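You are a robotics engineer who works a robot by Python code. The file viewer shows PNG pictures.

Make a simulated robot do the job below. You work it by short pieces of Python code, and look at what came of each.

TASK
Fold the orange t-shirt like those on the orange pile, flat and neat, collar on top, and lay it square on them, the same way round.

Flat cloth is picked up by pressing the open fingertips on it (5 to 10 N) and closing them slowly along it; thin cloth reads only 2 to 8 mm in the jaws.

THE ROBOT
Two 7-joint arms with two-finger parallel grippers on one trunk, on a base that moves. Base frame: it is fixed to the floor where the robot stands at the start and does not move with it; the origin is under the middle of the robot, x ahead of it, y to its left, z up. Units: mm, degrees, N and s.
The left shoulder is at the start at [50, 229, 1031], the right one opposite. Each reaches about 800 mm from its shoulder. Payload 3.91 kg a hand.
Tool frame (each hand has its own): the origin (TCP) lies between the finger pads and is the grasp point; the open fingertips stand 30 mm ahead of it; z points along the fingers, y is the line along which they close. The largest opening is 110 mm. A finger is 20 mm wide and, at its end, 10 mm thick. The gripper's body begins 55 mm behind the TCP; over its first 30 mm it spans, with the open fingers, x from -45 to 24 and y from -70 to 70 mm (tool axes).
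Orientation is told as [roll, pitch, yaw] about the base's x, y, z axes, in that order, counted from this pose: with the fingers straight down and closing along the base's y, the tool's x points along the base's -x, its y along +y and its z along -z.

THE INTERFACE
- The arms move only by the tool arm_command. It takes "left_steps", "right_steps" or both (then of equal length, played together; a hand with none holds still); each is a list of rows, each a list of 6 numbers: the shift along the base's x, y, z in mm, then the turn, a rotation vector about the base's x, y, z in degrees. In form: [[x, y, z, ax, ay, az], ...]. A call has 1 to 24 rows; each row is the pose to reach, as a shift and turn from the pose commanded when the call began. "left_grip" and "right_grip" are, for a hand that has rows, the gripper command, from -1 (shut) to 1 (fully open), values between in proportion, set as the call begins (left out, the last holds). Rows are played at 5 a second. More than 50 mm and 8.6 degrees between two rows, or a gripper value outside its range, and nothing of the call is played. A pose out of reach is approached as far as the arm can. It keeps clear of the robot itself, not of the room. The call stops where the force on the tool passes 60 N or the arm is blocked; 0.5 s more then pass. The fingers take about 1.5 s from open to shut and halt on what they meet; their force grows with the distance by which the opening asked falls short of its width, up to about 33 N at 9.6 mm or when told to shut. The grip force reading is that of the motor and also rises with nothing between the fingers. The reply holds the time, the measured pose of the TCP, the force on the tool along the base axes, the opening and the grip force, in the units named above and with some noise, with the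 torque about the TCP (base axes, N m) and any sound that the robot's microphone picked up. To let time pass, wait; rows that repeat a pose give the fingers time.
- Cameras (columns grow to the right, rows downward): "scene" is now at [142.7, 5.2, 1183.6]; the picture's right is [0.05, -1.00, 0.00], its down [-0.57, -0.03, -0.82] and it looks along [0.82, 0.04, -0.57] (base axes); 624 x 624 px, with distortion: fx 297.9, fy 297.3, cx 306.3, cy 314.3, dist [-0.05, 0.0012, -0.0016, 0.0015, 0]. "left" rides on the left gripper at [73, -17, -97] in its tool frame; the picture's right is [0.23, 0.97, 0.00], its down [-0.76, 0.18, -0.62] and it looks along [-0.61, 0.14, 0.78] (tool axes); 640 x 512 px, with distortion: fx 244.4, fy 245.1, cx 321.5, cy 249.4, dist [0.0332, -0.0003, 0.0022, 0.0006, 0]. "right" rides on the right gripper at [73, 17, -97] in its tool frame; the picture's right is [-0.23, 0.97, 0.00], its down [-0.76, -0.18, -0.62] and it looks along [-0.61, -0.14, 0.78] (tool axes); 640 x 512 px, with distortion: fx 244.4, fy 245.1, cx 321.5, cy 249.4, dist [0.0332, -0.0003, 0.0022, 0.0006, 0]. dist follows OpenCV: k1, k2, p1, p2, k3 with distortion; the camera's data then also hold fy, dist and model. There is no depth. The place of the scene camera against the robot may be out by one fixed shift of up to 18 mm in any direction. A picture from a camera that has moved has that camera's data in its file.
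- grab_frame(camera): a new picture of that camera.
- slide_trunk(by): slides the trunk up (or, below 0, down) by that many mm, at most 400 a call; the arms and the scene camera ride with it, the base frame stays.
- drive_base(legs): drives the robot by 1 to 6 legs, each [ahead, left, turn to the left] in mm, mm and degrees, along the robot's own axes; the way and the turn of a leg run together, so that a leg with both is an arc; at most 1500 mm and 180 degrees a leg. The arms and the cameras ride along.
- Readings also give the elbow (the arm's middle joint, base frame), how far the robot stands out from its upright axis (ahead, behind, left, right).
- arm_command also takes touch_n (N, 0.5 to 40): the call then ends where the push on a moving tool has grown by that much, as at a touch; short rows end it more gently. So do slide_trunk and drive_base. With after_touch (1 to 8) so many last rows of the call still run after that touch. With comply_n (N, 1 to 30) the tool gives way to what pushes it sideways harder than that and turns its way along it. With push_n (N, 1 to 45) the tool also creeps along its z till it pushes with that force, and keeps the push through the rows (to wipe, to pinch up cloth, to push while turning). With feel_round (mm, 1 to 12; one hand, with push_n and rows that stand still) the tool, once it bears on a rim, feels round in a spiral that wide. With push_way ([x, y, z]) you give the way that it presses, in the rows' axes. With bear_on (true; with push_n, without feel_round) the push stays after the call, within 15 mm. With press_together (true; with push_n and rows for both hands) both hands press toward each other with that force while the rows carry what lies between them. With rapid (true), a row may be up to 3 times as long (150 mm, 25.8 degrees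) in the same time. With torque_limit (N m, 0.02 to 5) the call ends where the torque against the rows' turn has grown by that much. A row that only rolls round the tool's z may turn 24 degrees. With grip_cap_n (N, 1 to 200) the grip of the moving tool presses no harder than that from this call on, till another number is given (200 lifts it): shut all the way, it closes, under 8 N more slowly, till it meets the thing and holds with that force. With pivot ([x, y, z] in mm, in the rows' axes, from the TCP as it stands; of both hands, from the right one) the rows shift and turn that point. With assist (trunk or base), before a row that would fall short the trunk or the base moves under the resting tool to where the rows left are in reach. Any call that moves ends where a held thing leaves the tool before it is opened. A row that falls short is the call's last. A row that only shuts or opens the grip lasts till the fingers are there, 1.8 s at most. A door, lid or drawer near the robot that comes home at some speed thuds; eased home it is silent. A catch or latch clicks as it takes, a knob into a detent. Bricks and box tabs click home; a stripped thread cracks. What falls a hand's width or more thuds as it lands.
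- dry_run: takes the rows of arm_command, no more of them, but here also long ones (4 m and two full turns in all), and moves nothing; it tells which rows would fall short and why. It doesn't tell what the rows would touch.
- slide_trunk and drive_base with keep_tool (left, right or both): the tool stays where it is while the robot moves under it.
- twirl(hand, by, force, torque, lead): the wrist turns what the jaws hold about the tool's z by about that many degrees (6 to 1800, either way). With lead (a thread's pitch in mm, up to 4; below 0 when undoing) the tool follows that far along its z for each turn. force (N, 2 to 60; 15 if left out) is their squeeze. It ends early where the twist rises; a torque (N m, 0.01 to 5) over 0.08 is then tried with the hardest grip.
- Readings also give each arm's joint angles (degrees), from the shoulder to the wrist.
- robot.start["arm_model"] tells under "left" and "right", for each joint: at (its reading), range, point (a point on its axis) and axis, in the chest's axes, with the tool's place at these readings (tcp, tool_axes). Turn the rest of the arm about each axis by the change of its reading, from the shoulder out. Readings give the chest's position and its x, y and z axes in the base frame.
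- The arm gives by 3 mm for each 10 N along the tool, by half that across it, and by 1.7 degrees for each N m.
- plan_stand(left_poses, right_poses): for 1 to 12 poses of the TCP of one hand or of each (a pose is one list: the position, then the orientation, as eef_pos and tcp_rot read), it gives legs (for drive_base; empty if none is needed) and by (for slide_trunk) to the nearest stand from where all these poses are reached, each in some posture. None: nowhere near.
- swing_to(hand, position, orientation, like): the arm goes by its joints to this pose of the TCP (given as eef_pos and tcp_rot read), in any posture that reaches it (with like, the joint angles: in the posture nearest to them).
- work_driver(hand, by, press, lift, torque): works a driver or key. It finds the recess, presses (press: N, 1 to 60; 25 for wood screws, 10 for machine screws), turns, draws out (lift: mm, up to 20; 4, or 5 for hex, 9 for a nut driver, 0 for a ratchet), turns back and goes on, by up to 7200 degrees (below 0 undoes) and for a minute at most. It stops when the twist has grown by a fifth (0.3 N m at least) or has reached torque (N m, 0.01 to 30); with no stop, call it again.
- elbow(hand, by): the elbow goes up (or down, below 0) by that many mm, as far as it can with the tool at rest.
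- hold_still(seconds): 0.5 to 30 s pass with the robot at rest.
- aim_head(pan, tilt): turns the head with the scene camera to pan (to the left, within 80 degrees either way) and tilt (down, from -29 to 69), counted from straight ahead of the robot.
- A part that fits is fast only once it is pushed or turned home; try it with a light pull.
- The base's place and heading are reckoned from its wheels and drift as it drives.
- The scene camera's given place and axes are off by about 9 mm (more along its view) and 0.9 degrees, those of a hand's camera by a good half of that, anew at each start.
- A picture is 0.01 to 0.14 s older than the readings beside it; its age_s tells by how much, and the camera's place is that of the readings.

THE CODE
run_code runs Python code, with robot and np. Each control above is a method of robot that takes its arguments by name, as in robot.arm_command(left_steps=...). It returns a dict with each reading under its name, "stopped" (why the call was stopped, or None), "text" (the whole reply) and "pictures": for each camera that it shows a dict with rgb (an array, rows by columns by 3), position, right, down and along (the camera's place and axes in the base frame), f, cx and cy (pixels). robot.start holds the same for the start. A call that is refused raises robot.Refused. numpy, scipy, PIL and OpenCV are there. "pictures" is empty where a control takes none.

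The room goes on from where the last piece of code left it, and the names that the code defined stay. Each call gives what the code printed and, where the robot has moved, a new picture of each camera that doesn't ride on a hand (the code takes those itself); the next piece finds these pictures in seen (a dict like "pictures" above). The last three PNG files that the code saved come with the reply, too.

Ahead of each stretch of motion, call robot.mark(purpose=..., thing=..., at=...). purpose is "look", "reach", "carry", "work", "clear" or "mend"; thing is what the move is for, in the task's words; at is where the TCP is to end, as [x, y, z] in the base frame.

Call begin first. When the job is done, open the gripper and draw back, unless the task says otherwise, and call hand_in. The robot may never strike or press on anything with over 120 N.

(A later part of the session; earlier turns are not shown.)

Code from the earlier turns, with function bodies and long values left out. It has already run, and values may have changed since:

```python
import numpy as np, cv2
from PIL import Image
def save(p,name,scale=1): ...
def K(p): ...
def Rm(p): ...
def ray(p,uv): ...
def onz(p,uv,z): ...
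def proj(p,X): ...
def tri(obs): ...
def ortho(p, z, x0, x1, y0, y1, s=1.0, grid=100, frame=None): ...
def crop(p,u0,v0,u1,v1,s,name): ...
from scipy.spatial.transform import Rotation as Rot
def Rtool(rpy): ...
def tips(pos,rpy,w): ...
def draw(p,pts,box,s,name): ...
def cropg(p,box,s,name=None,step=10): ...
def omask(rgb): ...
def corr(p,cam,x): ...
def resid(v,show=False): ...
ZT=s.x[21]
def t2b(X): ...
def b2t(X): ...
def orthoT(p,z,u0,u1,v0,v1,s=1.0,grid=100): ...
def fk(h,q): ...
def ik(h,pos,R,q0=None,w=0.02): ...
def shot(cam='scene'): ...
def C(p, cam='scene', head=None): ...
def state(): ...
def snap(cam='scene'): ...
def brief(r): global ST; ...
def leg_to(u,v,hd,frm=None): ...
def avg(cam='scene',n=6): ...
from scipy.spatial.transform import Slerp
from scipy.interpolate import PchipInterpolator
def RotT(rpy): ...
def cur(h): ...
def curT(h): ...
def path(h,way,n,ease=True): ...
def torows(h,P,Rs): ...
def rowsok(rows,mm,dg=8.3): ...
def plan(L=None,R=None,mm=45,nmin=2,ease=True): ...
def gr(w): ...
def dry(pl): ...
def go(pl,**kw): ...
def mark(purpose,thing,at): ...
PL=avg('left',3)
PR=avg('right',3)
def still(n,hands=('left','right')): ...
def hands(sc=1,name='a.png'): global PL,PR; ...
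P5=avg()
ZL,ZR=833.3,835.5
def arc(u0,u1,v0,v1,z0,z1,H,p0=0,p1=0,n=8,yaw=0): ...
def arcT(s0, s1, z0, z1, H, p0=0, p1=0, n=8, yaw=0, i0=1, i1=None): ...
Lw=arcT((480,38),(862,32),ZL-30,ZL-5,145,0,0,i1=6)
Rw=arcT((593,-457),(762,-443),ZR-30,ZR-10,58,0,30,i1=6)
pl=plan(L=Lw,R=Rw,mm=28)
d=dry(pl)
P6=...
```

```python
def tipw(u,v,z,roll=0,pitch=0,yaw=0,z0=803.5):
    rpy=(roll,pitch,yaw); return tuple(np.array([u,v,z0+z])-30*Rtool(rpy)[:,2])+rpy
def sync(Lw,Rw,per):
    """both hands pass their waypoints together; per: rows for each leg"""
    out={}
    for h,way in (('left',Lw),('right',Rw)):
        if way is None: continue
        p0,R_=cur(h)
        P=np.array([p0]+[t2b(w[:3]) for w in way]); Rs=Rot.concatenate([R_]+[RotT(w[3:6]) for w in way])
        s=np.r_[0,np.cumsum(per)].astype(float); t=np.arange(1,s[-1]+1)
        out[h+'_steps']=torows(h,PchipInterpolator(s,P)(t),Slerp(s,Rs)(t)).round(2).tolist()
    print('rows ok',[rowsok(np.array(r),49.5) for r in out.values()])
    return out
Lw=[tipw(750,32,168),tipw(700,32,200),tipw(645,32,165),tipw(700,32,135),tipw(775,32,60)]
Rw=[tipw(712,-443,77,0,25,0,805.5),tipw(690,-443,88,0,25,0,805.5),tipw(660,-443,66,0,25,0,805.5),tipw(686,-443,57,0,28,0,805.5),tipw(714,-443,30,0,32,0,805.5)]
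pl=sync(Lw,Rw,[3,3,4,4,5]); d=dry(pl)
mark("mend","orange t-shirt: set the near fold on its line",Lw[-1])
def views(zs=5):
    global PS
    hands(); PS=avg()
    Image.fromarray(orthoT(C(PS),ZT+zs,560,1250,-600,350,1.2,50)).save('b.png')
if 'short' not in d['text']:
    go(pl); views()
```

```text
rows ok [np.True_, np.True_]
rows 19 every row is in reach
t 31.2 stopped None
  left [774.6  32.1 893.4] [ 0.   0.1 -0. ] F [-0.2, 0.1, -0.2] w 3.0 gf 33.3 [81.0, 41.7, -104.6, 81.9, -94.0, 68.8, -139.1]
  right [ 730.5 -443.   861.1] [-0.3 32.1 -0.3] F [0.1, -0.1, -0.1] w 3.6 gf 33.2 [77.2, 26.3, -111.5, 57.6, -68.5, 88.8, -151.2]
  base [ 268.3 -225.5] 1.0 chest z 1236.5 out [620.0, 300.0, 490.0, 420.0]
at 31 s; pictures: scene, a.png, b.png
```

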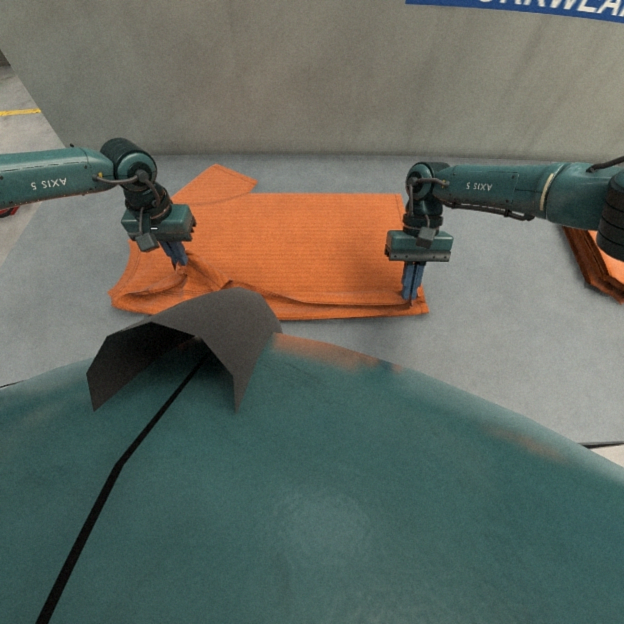

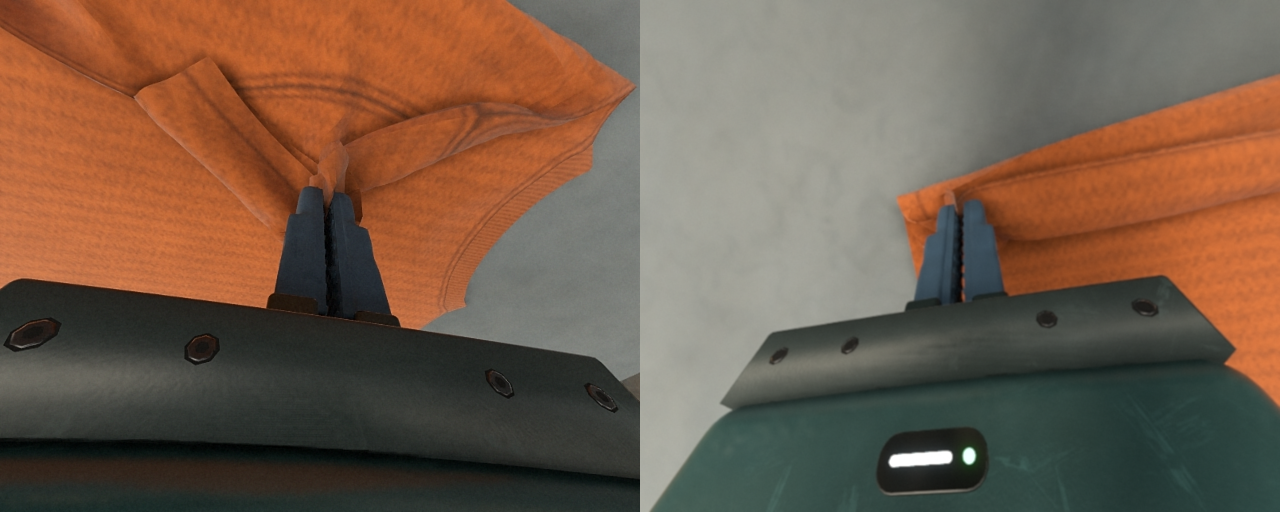

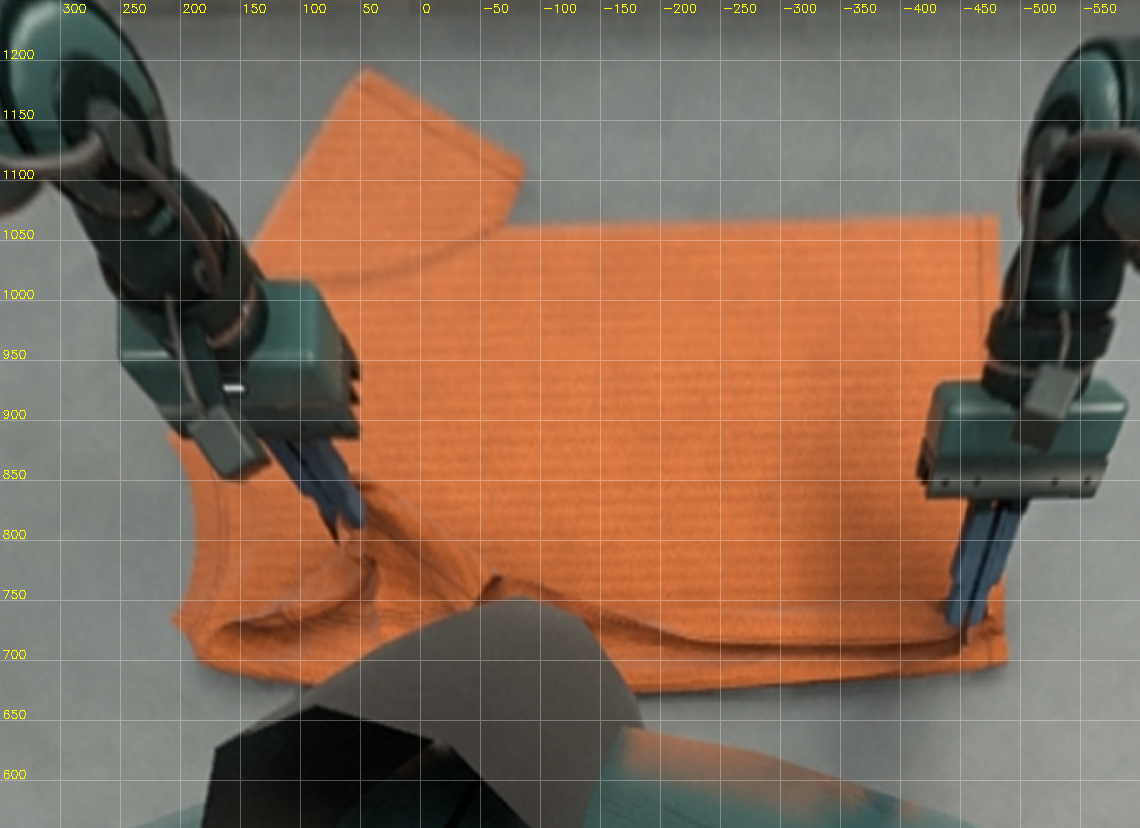

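```python
Lw=[tipw(812,32,30),tipw(852,32,14)]
Rw=[tipw(733,-443,16,0,30,0,805.5),tipw(755,-443,12,0,27,0,805.5)]
pl=sync(Lw,Rw,[3,4]); d=dry(pl)
mark("work","orange t-shirt: fold the near side in",Lw[-1])
if 'short' not in d['text']:
    go(pl); views()
```

```text
rows ok [np.True_, np.True_]
rows 7 every row is in reach
t 33.3 stopped None
  left [851.9  31.5 847.7] [ 0.  -0.1 -0. ] F [-1.0, -0.6, 0.8] w 3.0 gf 33.2 [74.2, 24.8, -101.2, 47.5, -88.7, 67.1, -157.1]
  right [ 768.6 -443.2  844.9] [-0.1 27.2 -0. ] F [-0.7, -0.2, 0.8] w 3.6 gf 32.5 [74.9, 20.4, -110.6, 44.6, -70.2, 86.9, -157.6]
  base [ 268.3 -225.5] 1.0 chest z 1236.5 out [640.0, 300.0, 400.0, 390.0]
at 35 s; pictures: scene, a.png, b.png
```

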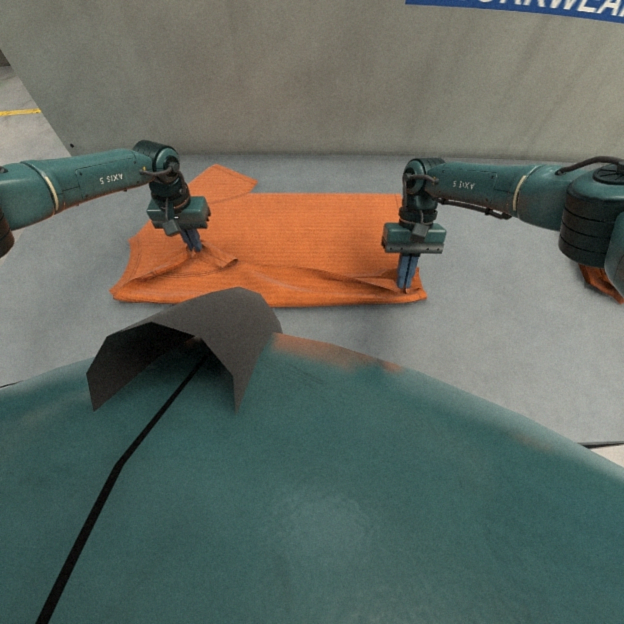

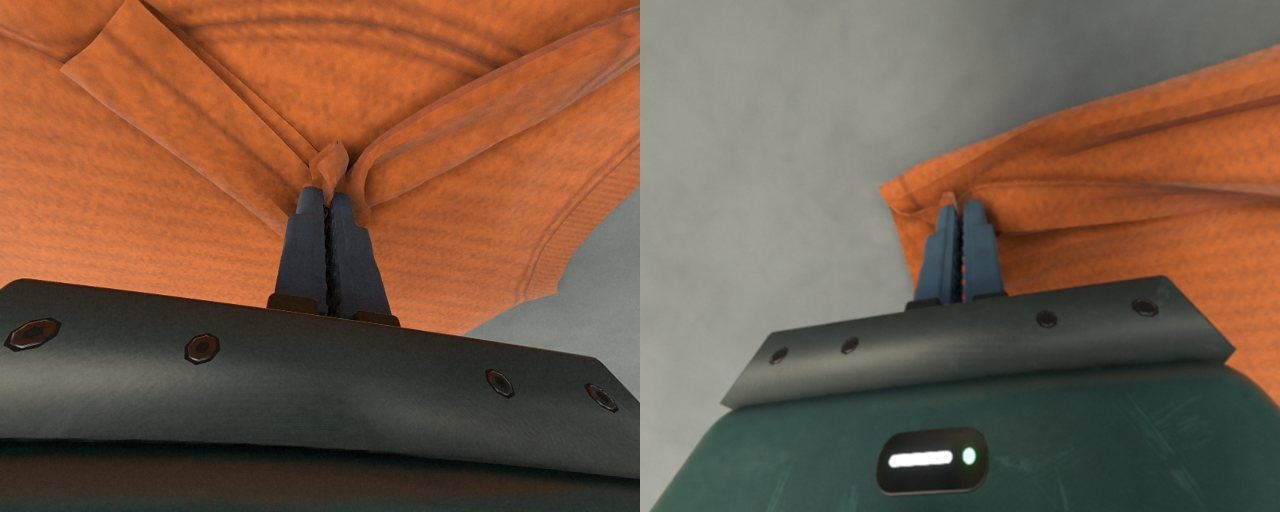

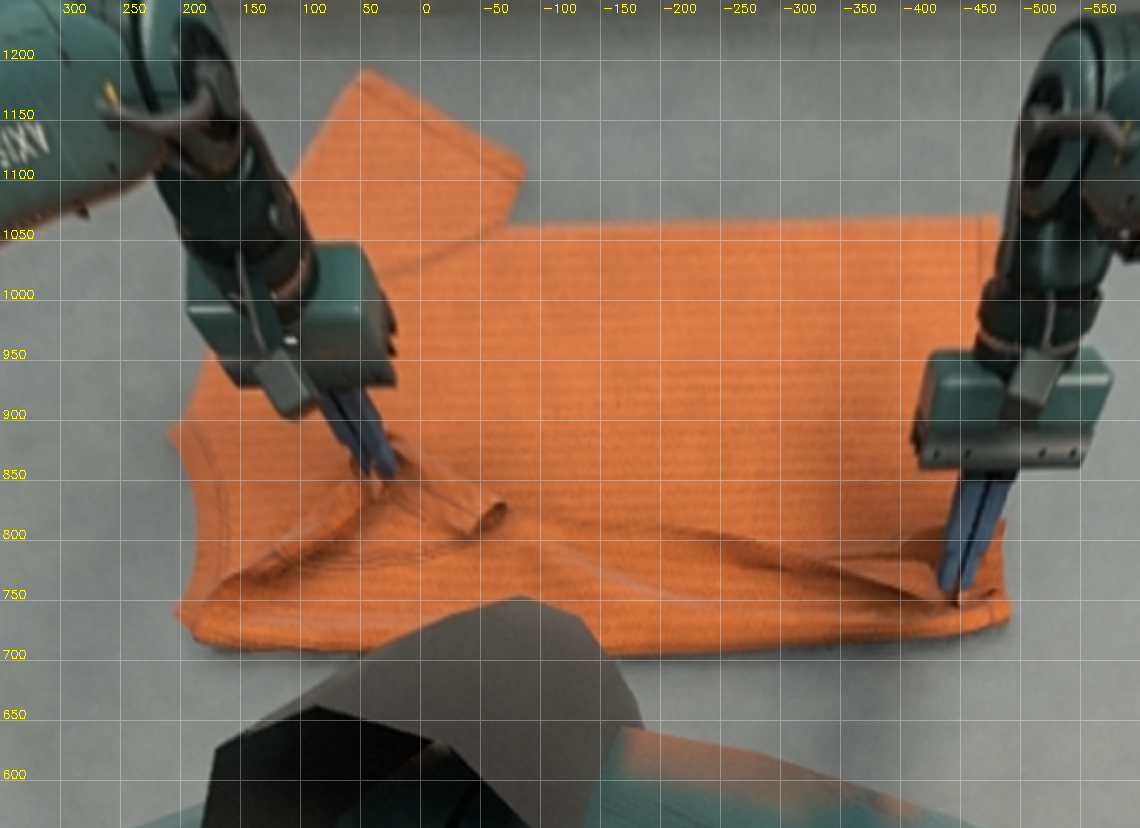

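```python
Lw=[tipw(795,32,64),tipw(735,33,122),tipw(672,34,168),tipw(605,36,128),tipw(538,37,66),tipw(488,38,18),tipw(475,38,4)]
Rw=[tipw(733,-443,31,0,24,0,805.5),tipw(710,-445,53,0,19,0,805.5),tipw(680,-448,74,0,13,0,805.5),tipw(648,-450,57,0,8,0,805.5),tipw(618,-453,32,0,3,0,805.5),tipw(596,-455,11,0,0,0,805.5),tipw(588,-456,4,0,0,0,805.5)]
pl=sync(Lw,Rw,[4,3,3,3,3,3,2]); d=dry(pl)
mark("mend","orange t-shirt: lay the near side flat again",Lw[-1])
if 'short' not in d['text']:
    go(pl); views(2)
```

```text
rows ok [np.True_, np.True_]
rows 21 every row is in reach
t 43.2 stopped None
  left [474.9  37.8 837.6] [-0.1  0.3 -0. ] F [0.8, -0.3, 0.2] w 3.0 gf 33.5 [68.4, 69.8, -123.2, 136.2, -138.1, 62.5, -99.7]
  right [ 588.5 -455.9  839.1] [0.  0.1 0.2] F [0.3, 0.6, 0.0] w 3.6 gf 33.1 [82.3, 54.6, -125.5, 120.5, -118.4, 57.8, -103.7]
  base [ 268.3 -225.5] 1.0 chest z 1234.3 out [360.0, 300.0, 580.0, 540.0]
at 43 s; pictures: scene, a.png, b.png
```

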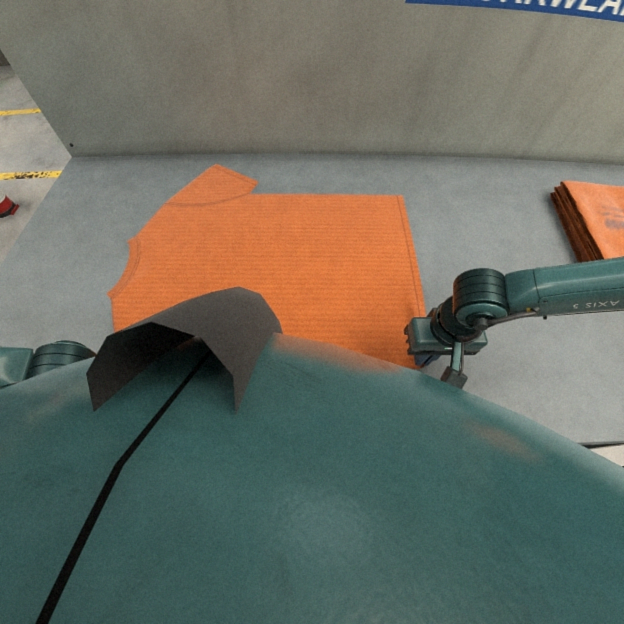

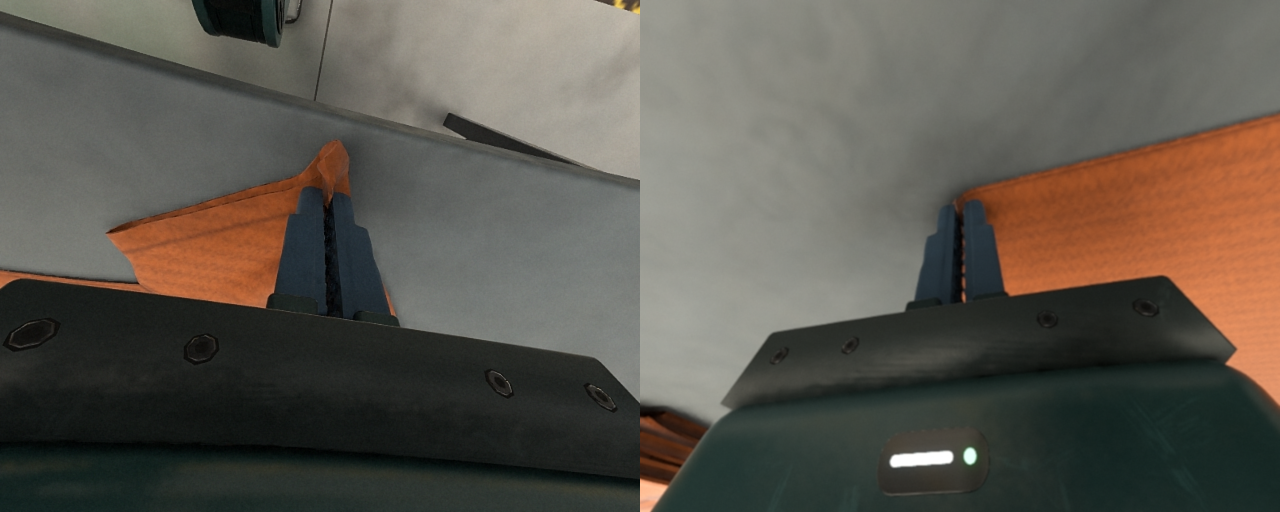

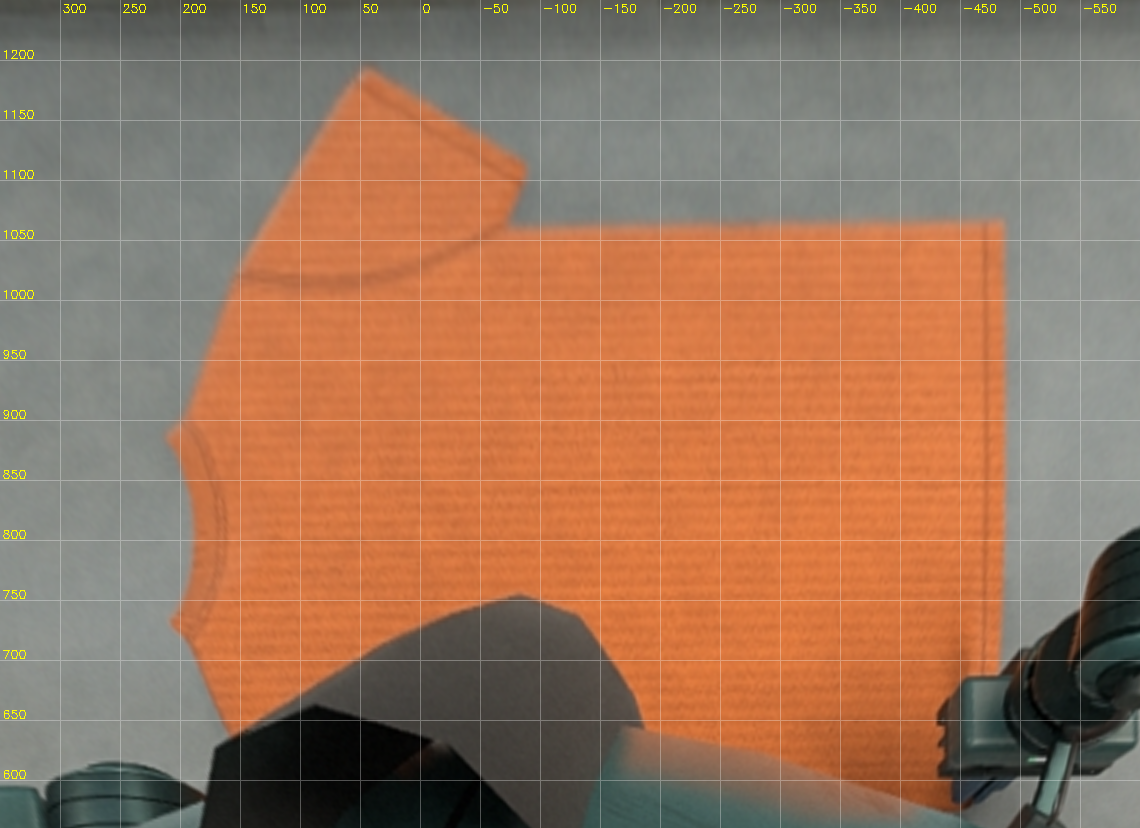

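```python
brief(robot.hold_still(seconds=0.5)) if False else None
print(ST['time_s'])
Lw=[tipw(475,38,4),tipw(478,38,28),tipw(478,42,36,0,0,45),tipw(474,44,32,0,0,90)]
Rw=[tipw(588,-456,4,0,0,0,805.5),tipw(588,-456,28,0,0,0,805.5),tipw(582,-462,36,0,0,-45,805.5),tipw(578,-468,32,0,0,-90,805.5)]
pl=sync(Lw,Rw,[4,2,6,6]); d=dry(pl)
d2=dry(sync(Lw+[tipw(448,44,8,0,0,90),tipw(446,44,0,0,0,90)],Rw+[Rw[-1],Rw[-1]],[1,2,6,6,2,1]))
mark("mend","orange t-shirt: take the near side by its edge",Lw[-1])
if 'short' not in d['text']:
    go(pl,left_grip=gr(42),right_grip=gr(42)); hands()
    Image.fromarray(np.hstack([orthoT(C(PL,'left'),ZT+2,380,660,-100,180,2.2,20),orthoT(C(PR,'right'),ZT+2,480,760,-600,-320,2.2,20)])).save('b.png')
```

```text
43.2
rows ok [np.True_, np.True_]
rows 18 every row is in reach
rows ok [np.True_, np.True_]
rows 18 every row is in reach
t 47.2 stopped None
  left [474.7  44.9 865.6] [-0.2 -0.2 90.2] F [-0.1, -0.1, 0.2] w 42.2 gf 0.1 [61.5, 75.8, -111.1, 140.4, -135.1, 67.5, -15.0]
  right [ 578.  -468.6  866.9] [  0.1  -0.2 -90. ] F [-0.1, 0.0, -0.2] w 41.6 gf 0.0 [75.7, 62.8, -113.6, 125.8, -118.8, 65.8, -18.3]
  base [ 268.3 -225.5] 1.0 chest z 1236.0 out [360.0, 300.0, 590.0, 560.0]
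at 47 s; pictures: scene, a.png, b.png
```

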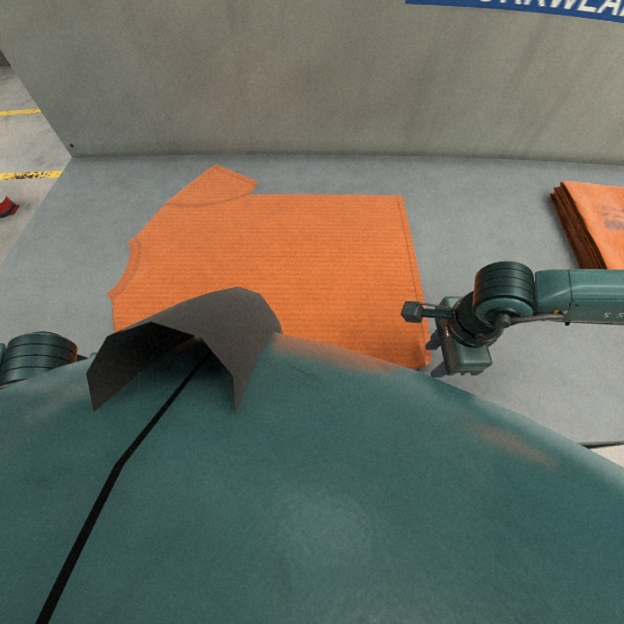

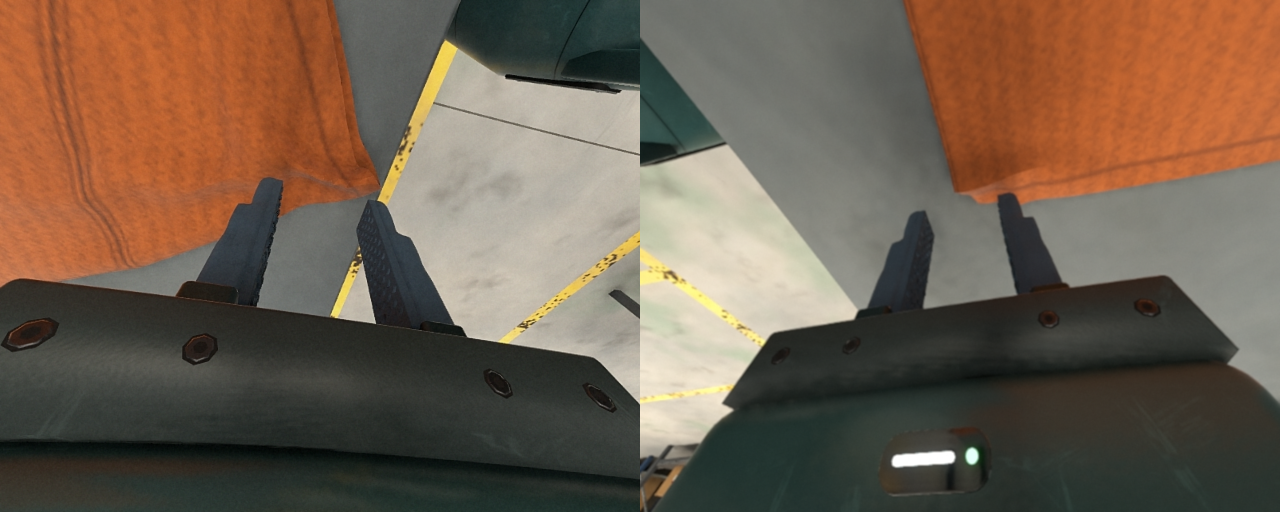

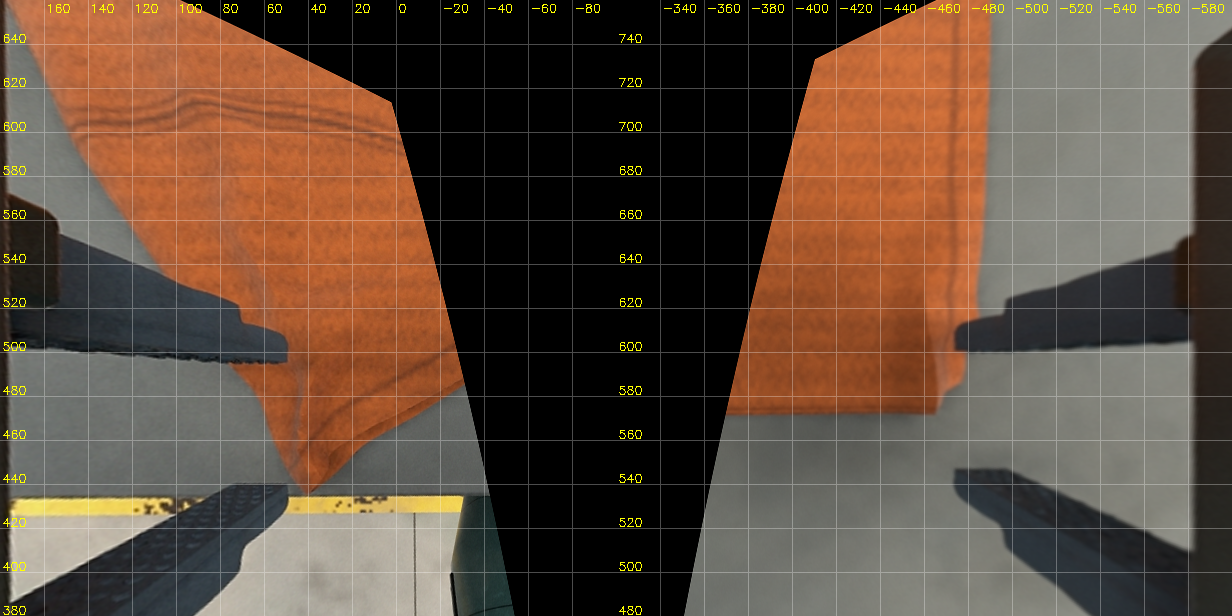

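```python
PL=avg('left',5); PR=avg('right',5); PS=avg()
cropg(PR,(270,120,450,250),6,'a.png'); cropg(PL,(120,80,420,290),4,'b.png'); cropg(PS,(380,290,470,385),9,'c.png')
```

```text
at 47 s; pictures: a.png, b.png, c.png
```

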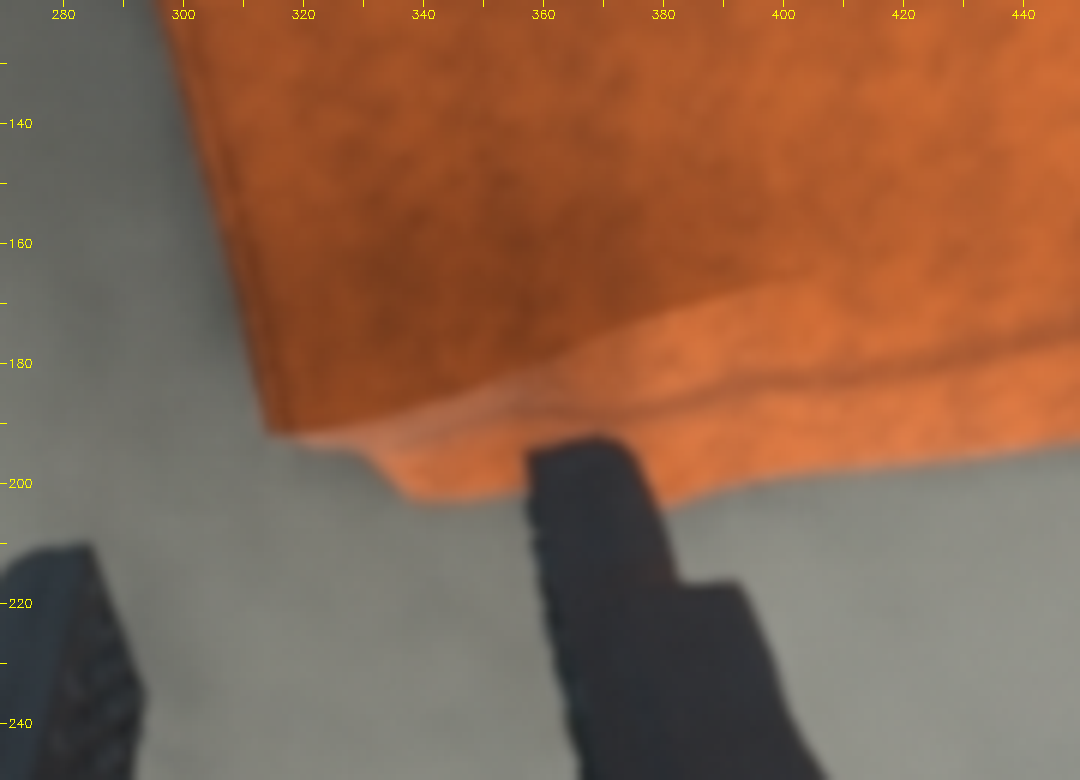

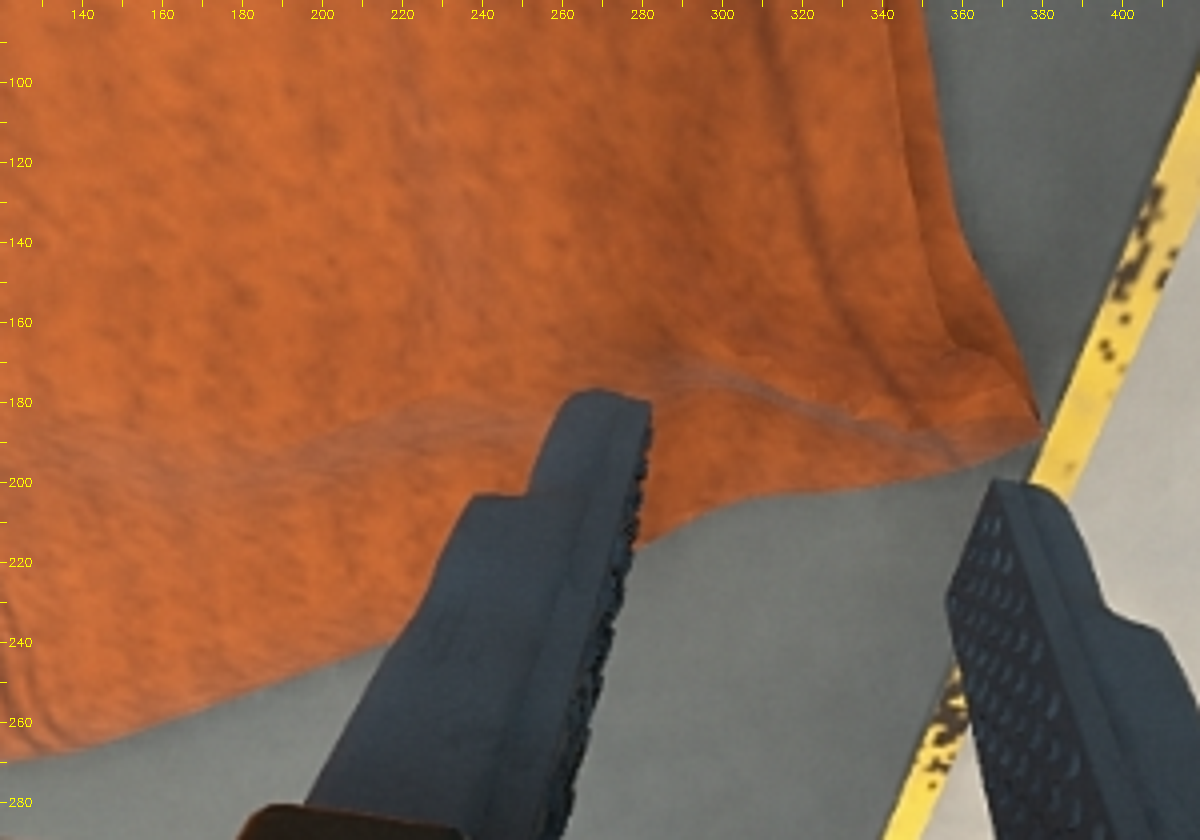

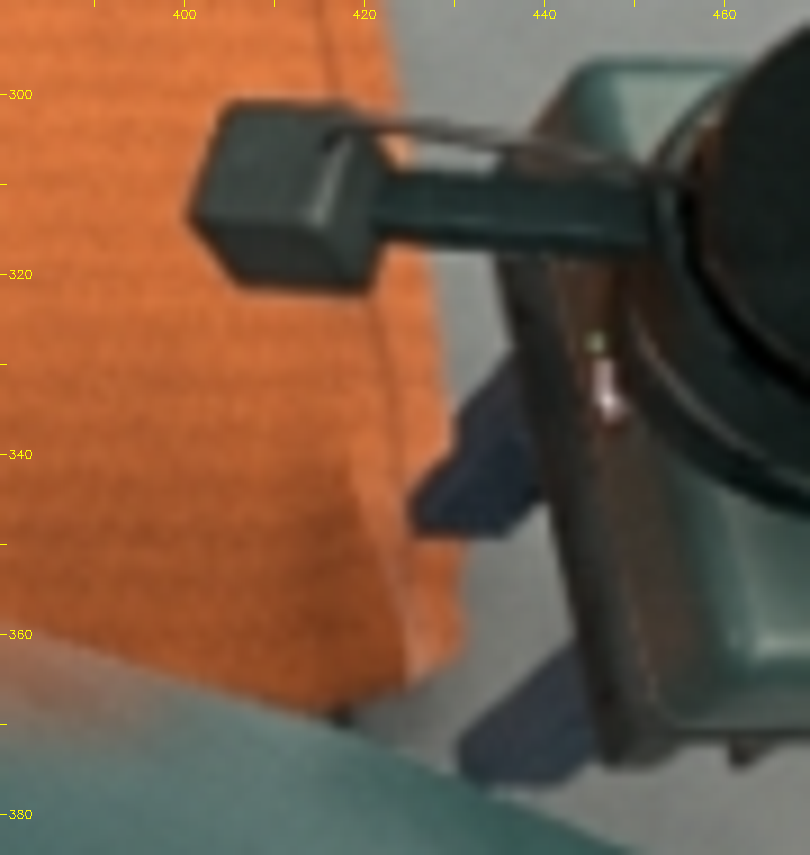

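```python
Lw=[tipw(461,35,17,0,0,90),tipw(459,34,6,0,0,90)]
Rw=[tipw(584,-450,17,0,0,-90,805.5),tipw(585,-448,6,0,0,-90,805.5)]
pl=sync(Lw,Rw,[3,2]); d=dry(pl)
mark("reach","orange t-shirt: edge of near sleeve and of hem corner",Lw[-1])
if 'short' not in d['text']:
    go(pl,left_grip=gr(38),right_grip=gr(36))
    go(still(5),push_n=7); hands(name='a.png')
    go(still(5),push_n=7,left_grip=-1,right_grip=-1); hands(name='b.png')
```

```text
rows ok [np.True_, np.True_]
rows 5 every row is in reach
t 48.5 stopped None
  left [458.5  34.1 839.3] [ 0.3  0.2 89.7] F [0.0, -0.2, 0.3] w 38.0 gf 0.2 [56.5, 72.1, -113.0, 138.3, -141.6, 65.5, -10.7]
  right [ 584.4 -447.6  841.4] [  0.    0.3 -90. ] F [-0.1, -0.1, 0.0] w 35.6 gf 0.1 [72.0, 56.9, -113.3, 121.3, -120.9, 63.9, -15.3]
  base [ 268.3 -225.5] 1.0 chest z 1236.0 out [370.0, 300.0, 580.0, 540.0]
t 49.8 stopped None
  left [458.5  33.7 833.3] [-0.1  0.2 89.8] F [-0.9, 0.7, 7.7] w 38.0 gf 0.2 [55.6, 71.3, -113.1, 137.3, -142.8, 64.9, -10.2]
  right [ 584.9 -447.6  834.9] [  0.4   0.3 -90. ] F [-1.0, -1.7, 7.7] w 35.3 gf 0.0 [71.1, 56.4, -113.4, 120.4, -122.1, 63.1, -15.0]
  base [ 268.3 -225.5] 1.0 chest z 1236.3 out [370.0, 300.0, 580.0, 540.0]
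t 55.8 stopped None
  left [458.9  33.2 833.3] [ 0.   0.1 89.9] F [0.1, 0.9, 8.7] w 3.0 gf 15.3 [55.4, 71.2, -112.8, 137.3, -142.6, 65.2, -10.1]
  right [ 585.8 -447.1  835.1] [  0.3   0.2 -90. ] F [0.8, -0.6, 6.8] w 2.6 gf 32.9 [71.1, 56.2, -113.3, 120.3, -121.8, 63.2, -15.2]
  base [ 268.3 -225.5] 1.0 chest z 1236.1 out [370.0, 300.0, 580.0, 540.0]
at 56 s; pictures: scene, a.png, b.png
```

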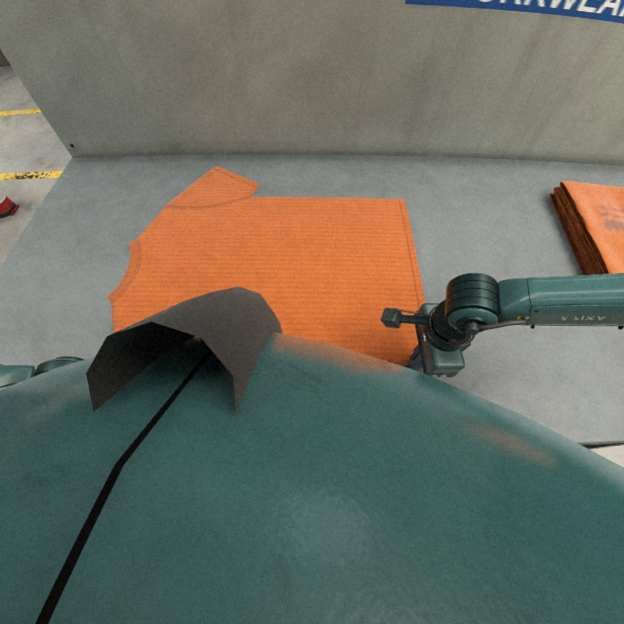

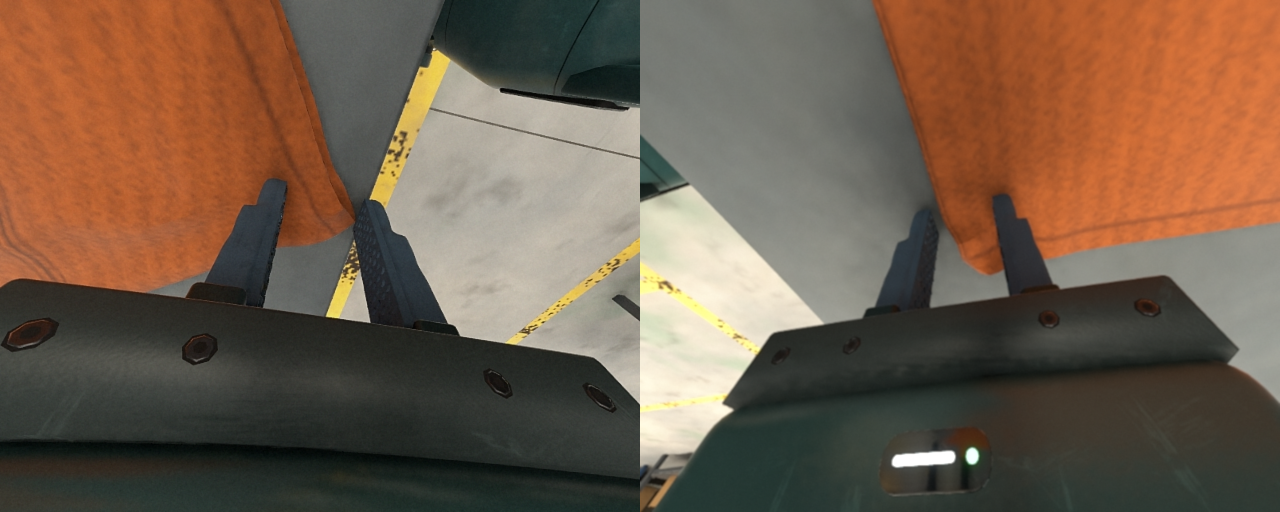

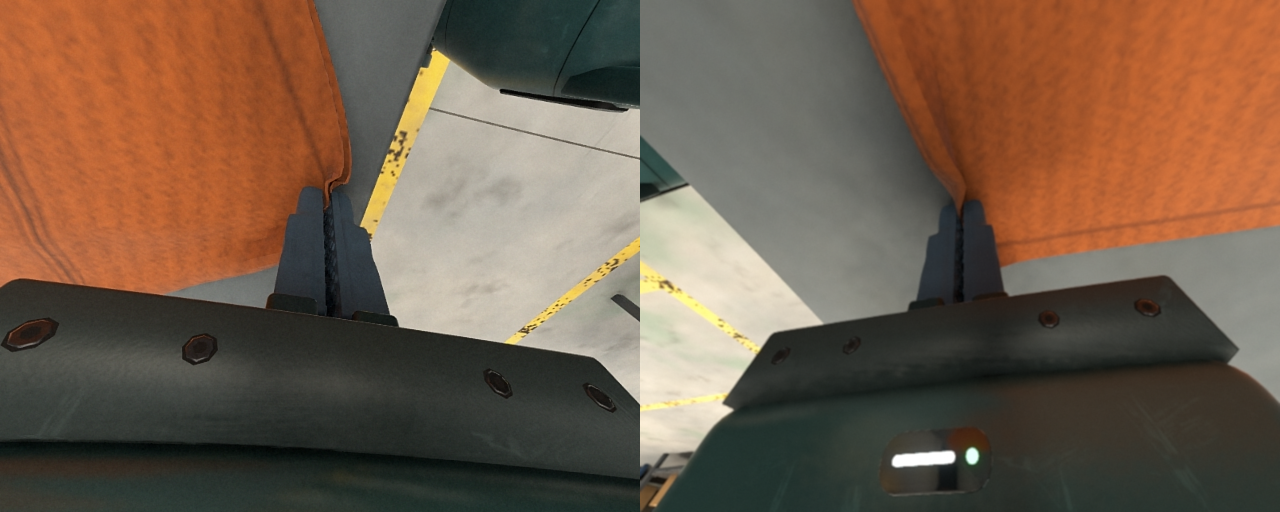

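```python
Lw=[tipw(466,34,20,0,0,90)]; Rw=[tipw(592,-447,14,0,0,-90,805.5)]
pl=sync(Lw,Rw,[3]); d=dry(pl)
mark("work","orange t-shirt: draw it toward the front of the table",(264,34,853))
if 'short' not in d['text']:
    go(pl); hands(name='c.png')
    if ST['left_width']>1.5 and ST['right_width']>1.5:
        r=robot.drive_base(legs=[[-204,3.5,0]]); brief(r)
        hands(); PS=avg(); Image.fromarray(orthoT(C(PS),ZT+2,380,1100,-600,350,1.2,50)).save('b.png')
```

```text
rows ok [np.True_, np.True_]
rows 3 every row is in reach
t 56.9 stopped None
  left [465.3  34.3 851.2] [ 0.2  0.1 89.8] F [-0.2, -0.1, 0.1] w 2.6 gf 15.6 [57.7, 72.9, -111.1, 139.4, -138.8, 67.1, -12.1]
  right [ 591.1 -447.9  847.4] [ -0.5  -0.2 -89.9] F [-0.1, 0.0, -0.2] w 2.6 gf 33.0 [72.9, 56.5, -112.3, 120.7, -118.6, 65.2, -16.6]
  base [ 268.3 -225.5] 1.0 chest z 1235.9 out [380.0, 300.0, 580.0, 540.0]
t 58.6 stopped None
  left [259.9  33.7 851. ] [ 0.3  0.1 89.8] F [0.1, 0.1, 0.2] w 2.6 gf 16.0 [57.7, 72.9, -111.1, 139.4, -138.8, 67.0, -12.1]
  right [ 385.  -448.3  847.2] [ -0.6  -0.2 -90. ] F [-0.5, 0.4, -0.2] w 2.6 gf 32.8 [72.8, 56.5, -112.3, 120.6, -118.7, 65.2, -16.6]
  base [  60.5 -224.3] 0.7 chest z 1236.1 out [380.0, 300.0, 580.0, 540.0]
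at 59 s; pictures: scene, c.png, a.png, b.png
```

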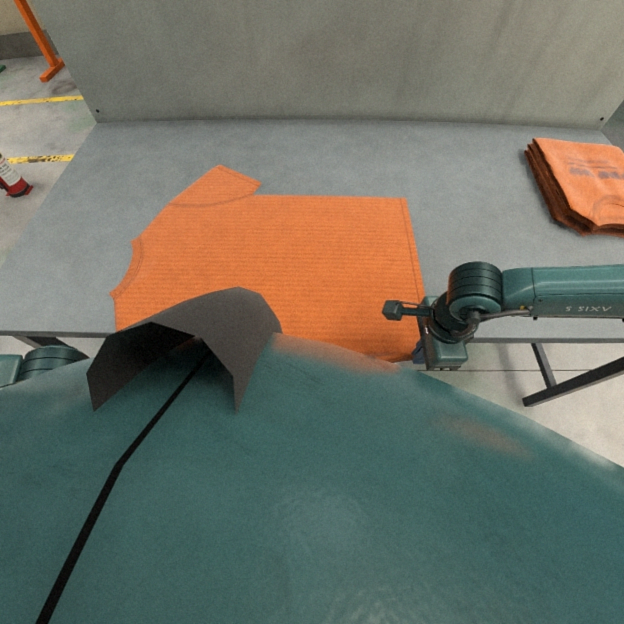

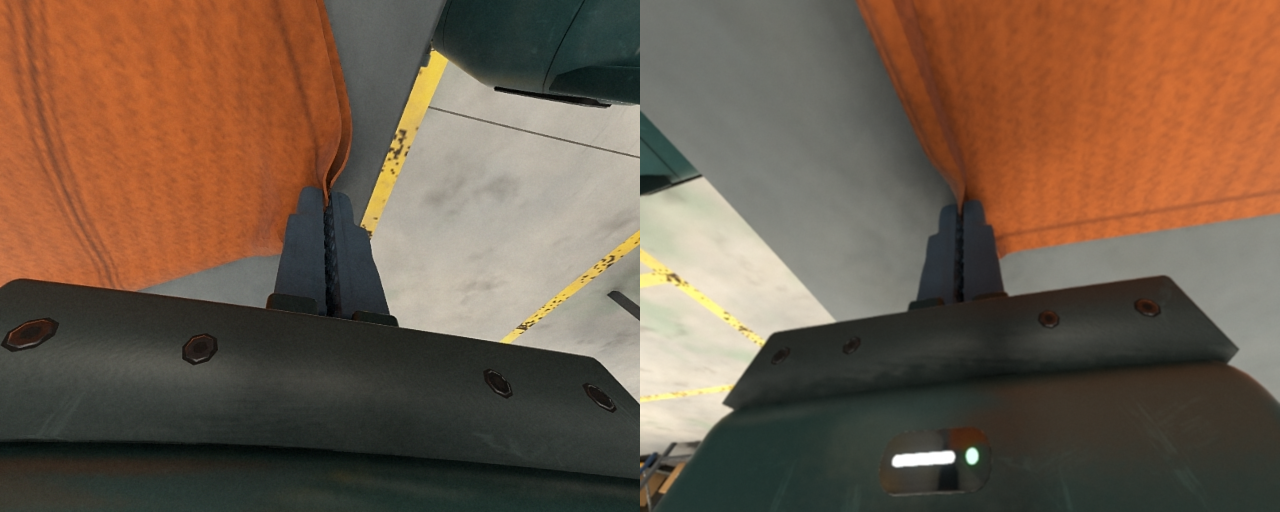

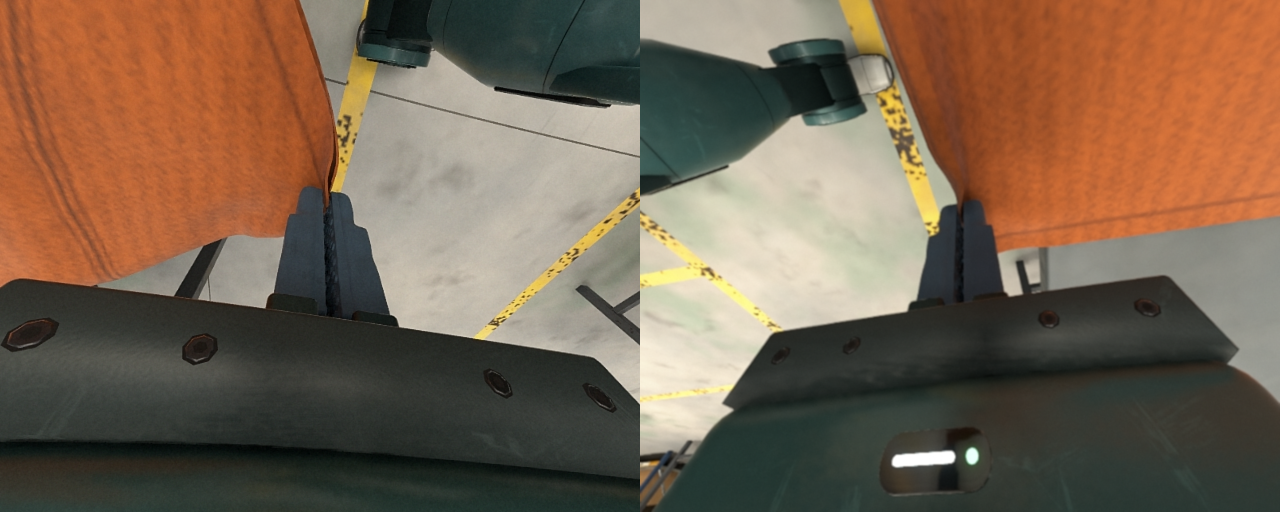

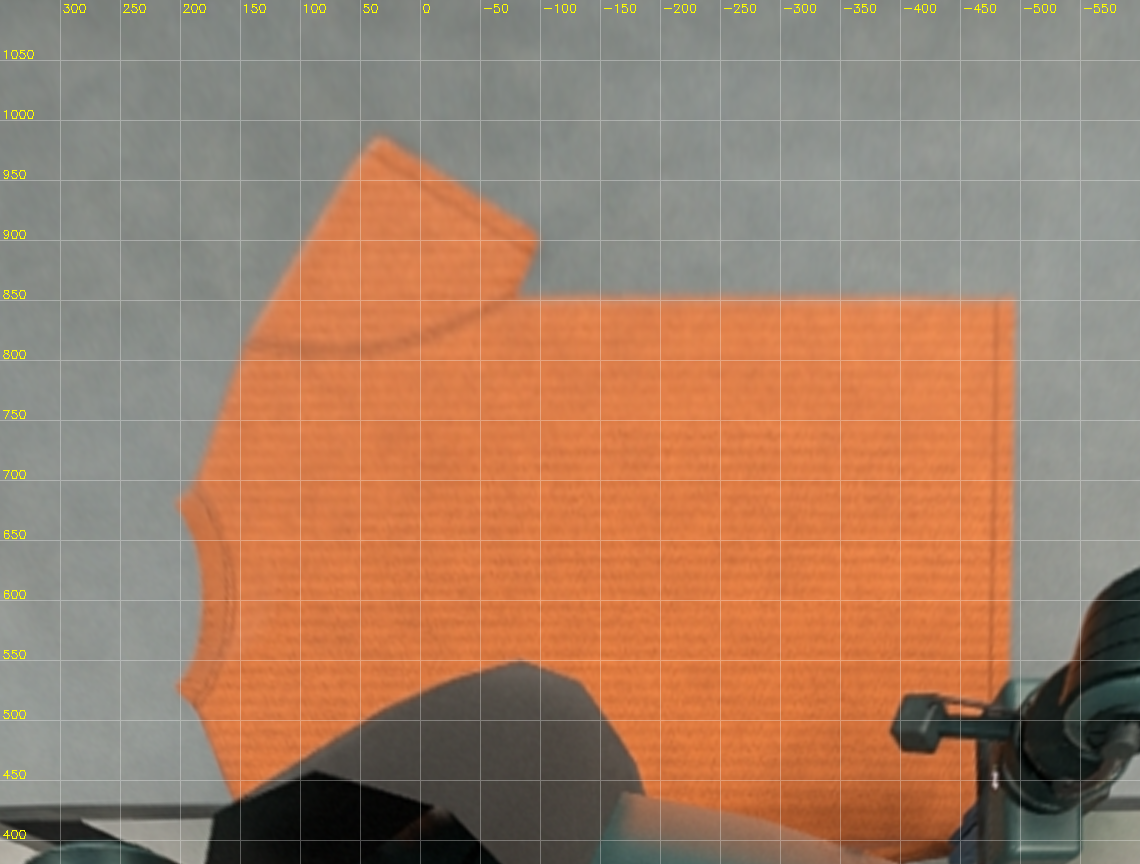

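```python
def LW(u,v,z,p=0,yaw=90,r=0):
    R=Rot.from_euler('y',p,degrees=True)*Rot.from_euler('x',r,degrees=True)*Rot.from_euler('z',yaw,degrees=True)
    return tipw(u,v,z,*R.as_euler('xyz',degrees=True),803.5)
def RW(u,v,z,p=0,yaw=-90,r=0):
    R=Rot.from_euler('y',p,degrees=True)*Rot.from_euler('x',r,degrees=True)*Rot.from_euler('z',yaw,degrees=True)
    return tipw(u,v,z,*R.as_euler('xyz',degrees=True),805.5)
Lw=[LW(292,34,58),LW(342,34,110),LW(402,34,160),LW(462,34,190),LW(520,34,148),LW(580,34,88),LW(630,34,38)]
Rw=[RW(398,-448,28),RW(417,-448,46),RW(440,-448,63),RW(463,-448,74),RW(484,-448,60,5),RW(504,-448,41,12),RW(519,-448,26,18)]
pl=sync(Lw,Rw,[3,3,3,3,4,4,4]); d=dry(pl)
mark("work","orange t-shirt: fold the near side in",Lw[-1])
def views(zs=5,u0=380,u1=1100,v0=-600,v1=350):
    global PS
    hands(); PS=avg()
    Image.fromarray(orthoT(C(PS),ZT+zs,u0,u1,v0,v1,1.2,50)).save('b.png')
if 'short' not in d['text']:
    go(pl); views()
```

```text
rows ok [np.True_, np.True_]
rows 24 every row is in reach
t 64.6 stopped None
  left [628.7  34.  871.9] [ 0.   0.1 89.9] F [-0.4, -0.1, -0.2] w 2.6 gf 15.4 [72.3, 31.3, -91.6, 59.0, -97.6, 73.0, -61.9]
  right [ 528.7 -448.8  860.5] [-17.9   0.2 -90.1] F [0.0, 0.1, -0.4] w 2.6 gf 33.0 [75.0, 35.9, -102.5, 73.8, -84.3, 80.1, -52.0]
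  base [  61.9 -223.7] 0.6 chest z 1236.1 out [630.0, 300.0, 430.0, 460.0]
at 65 s; pictures: scene, a.png, b.png
```

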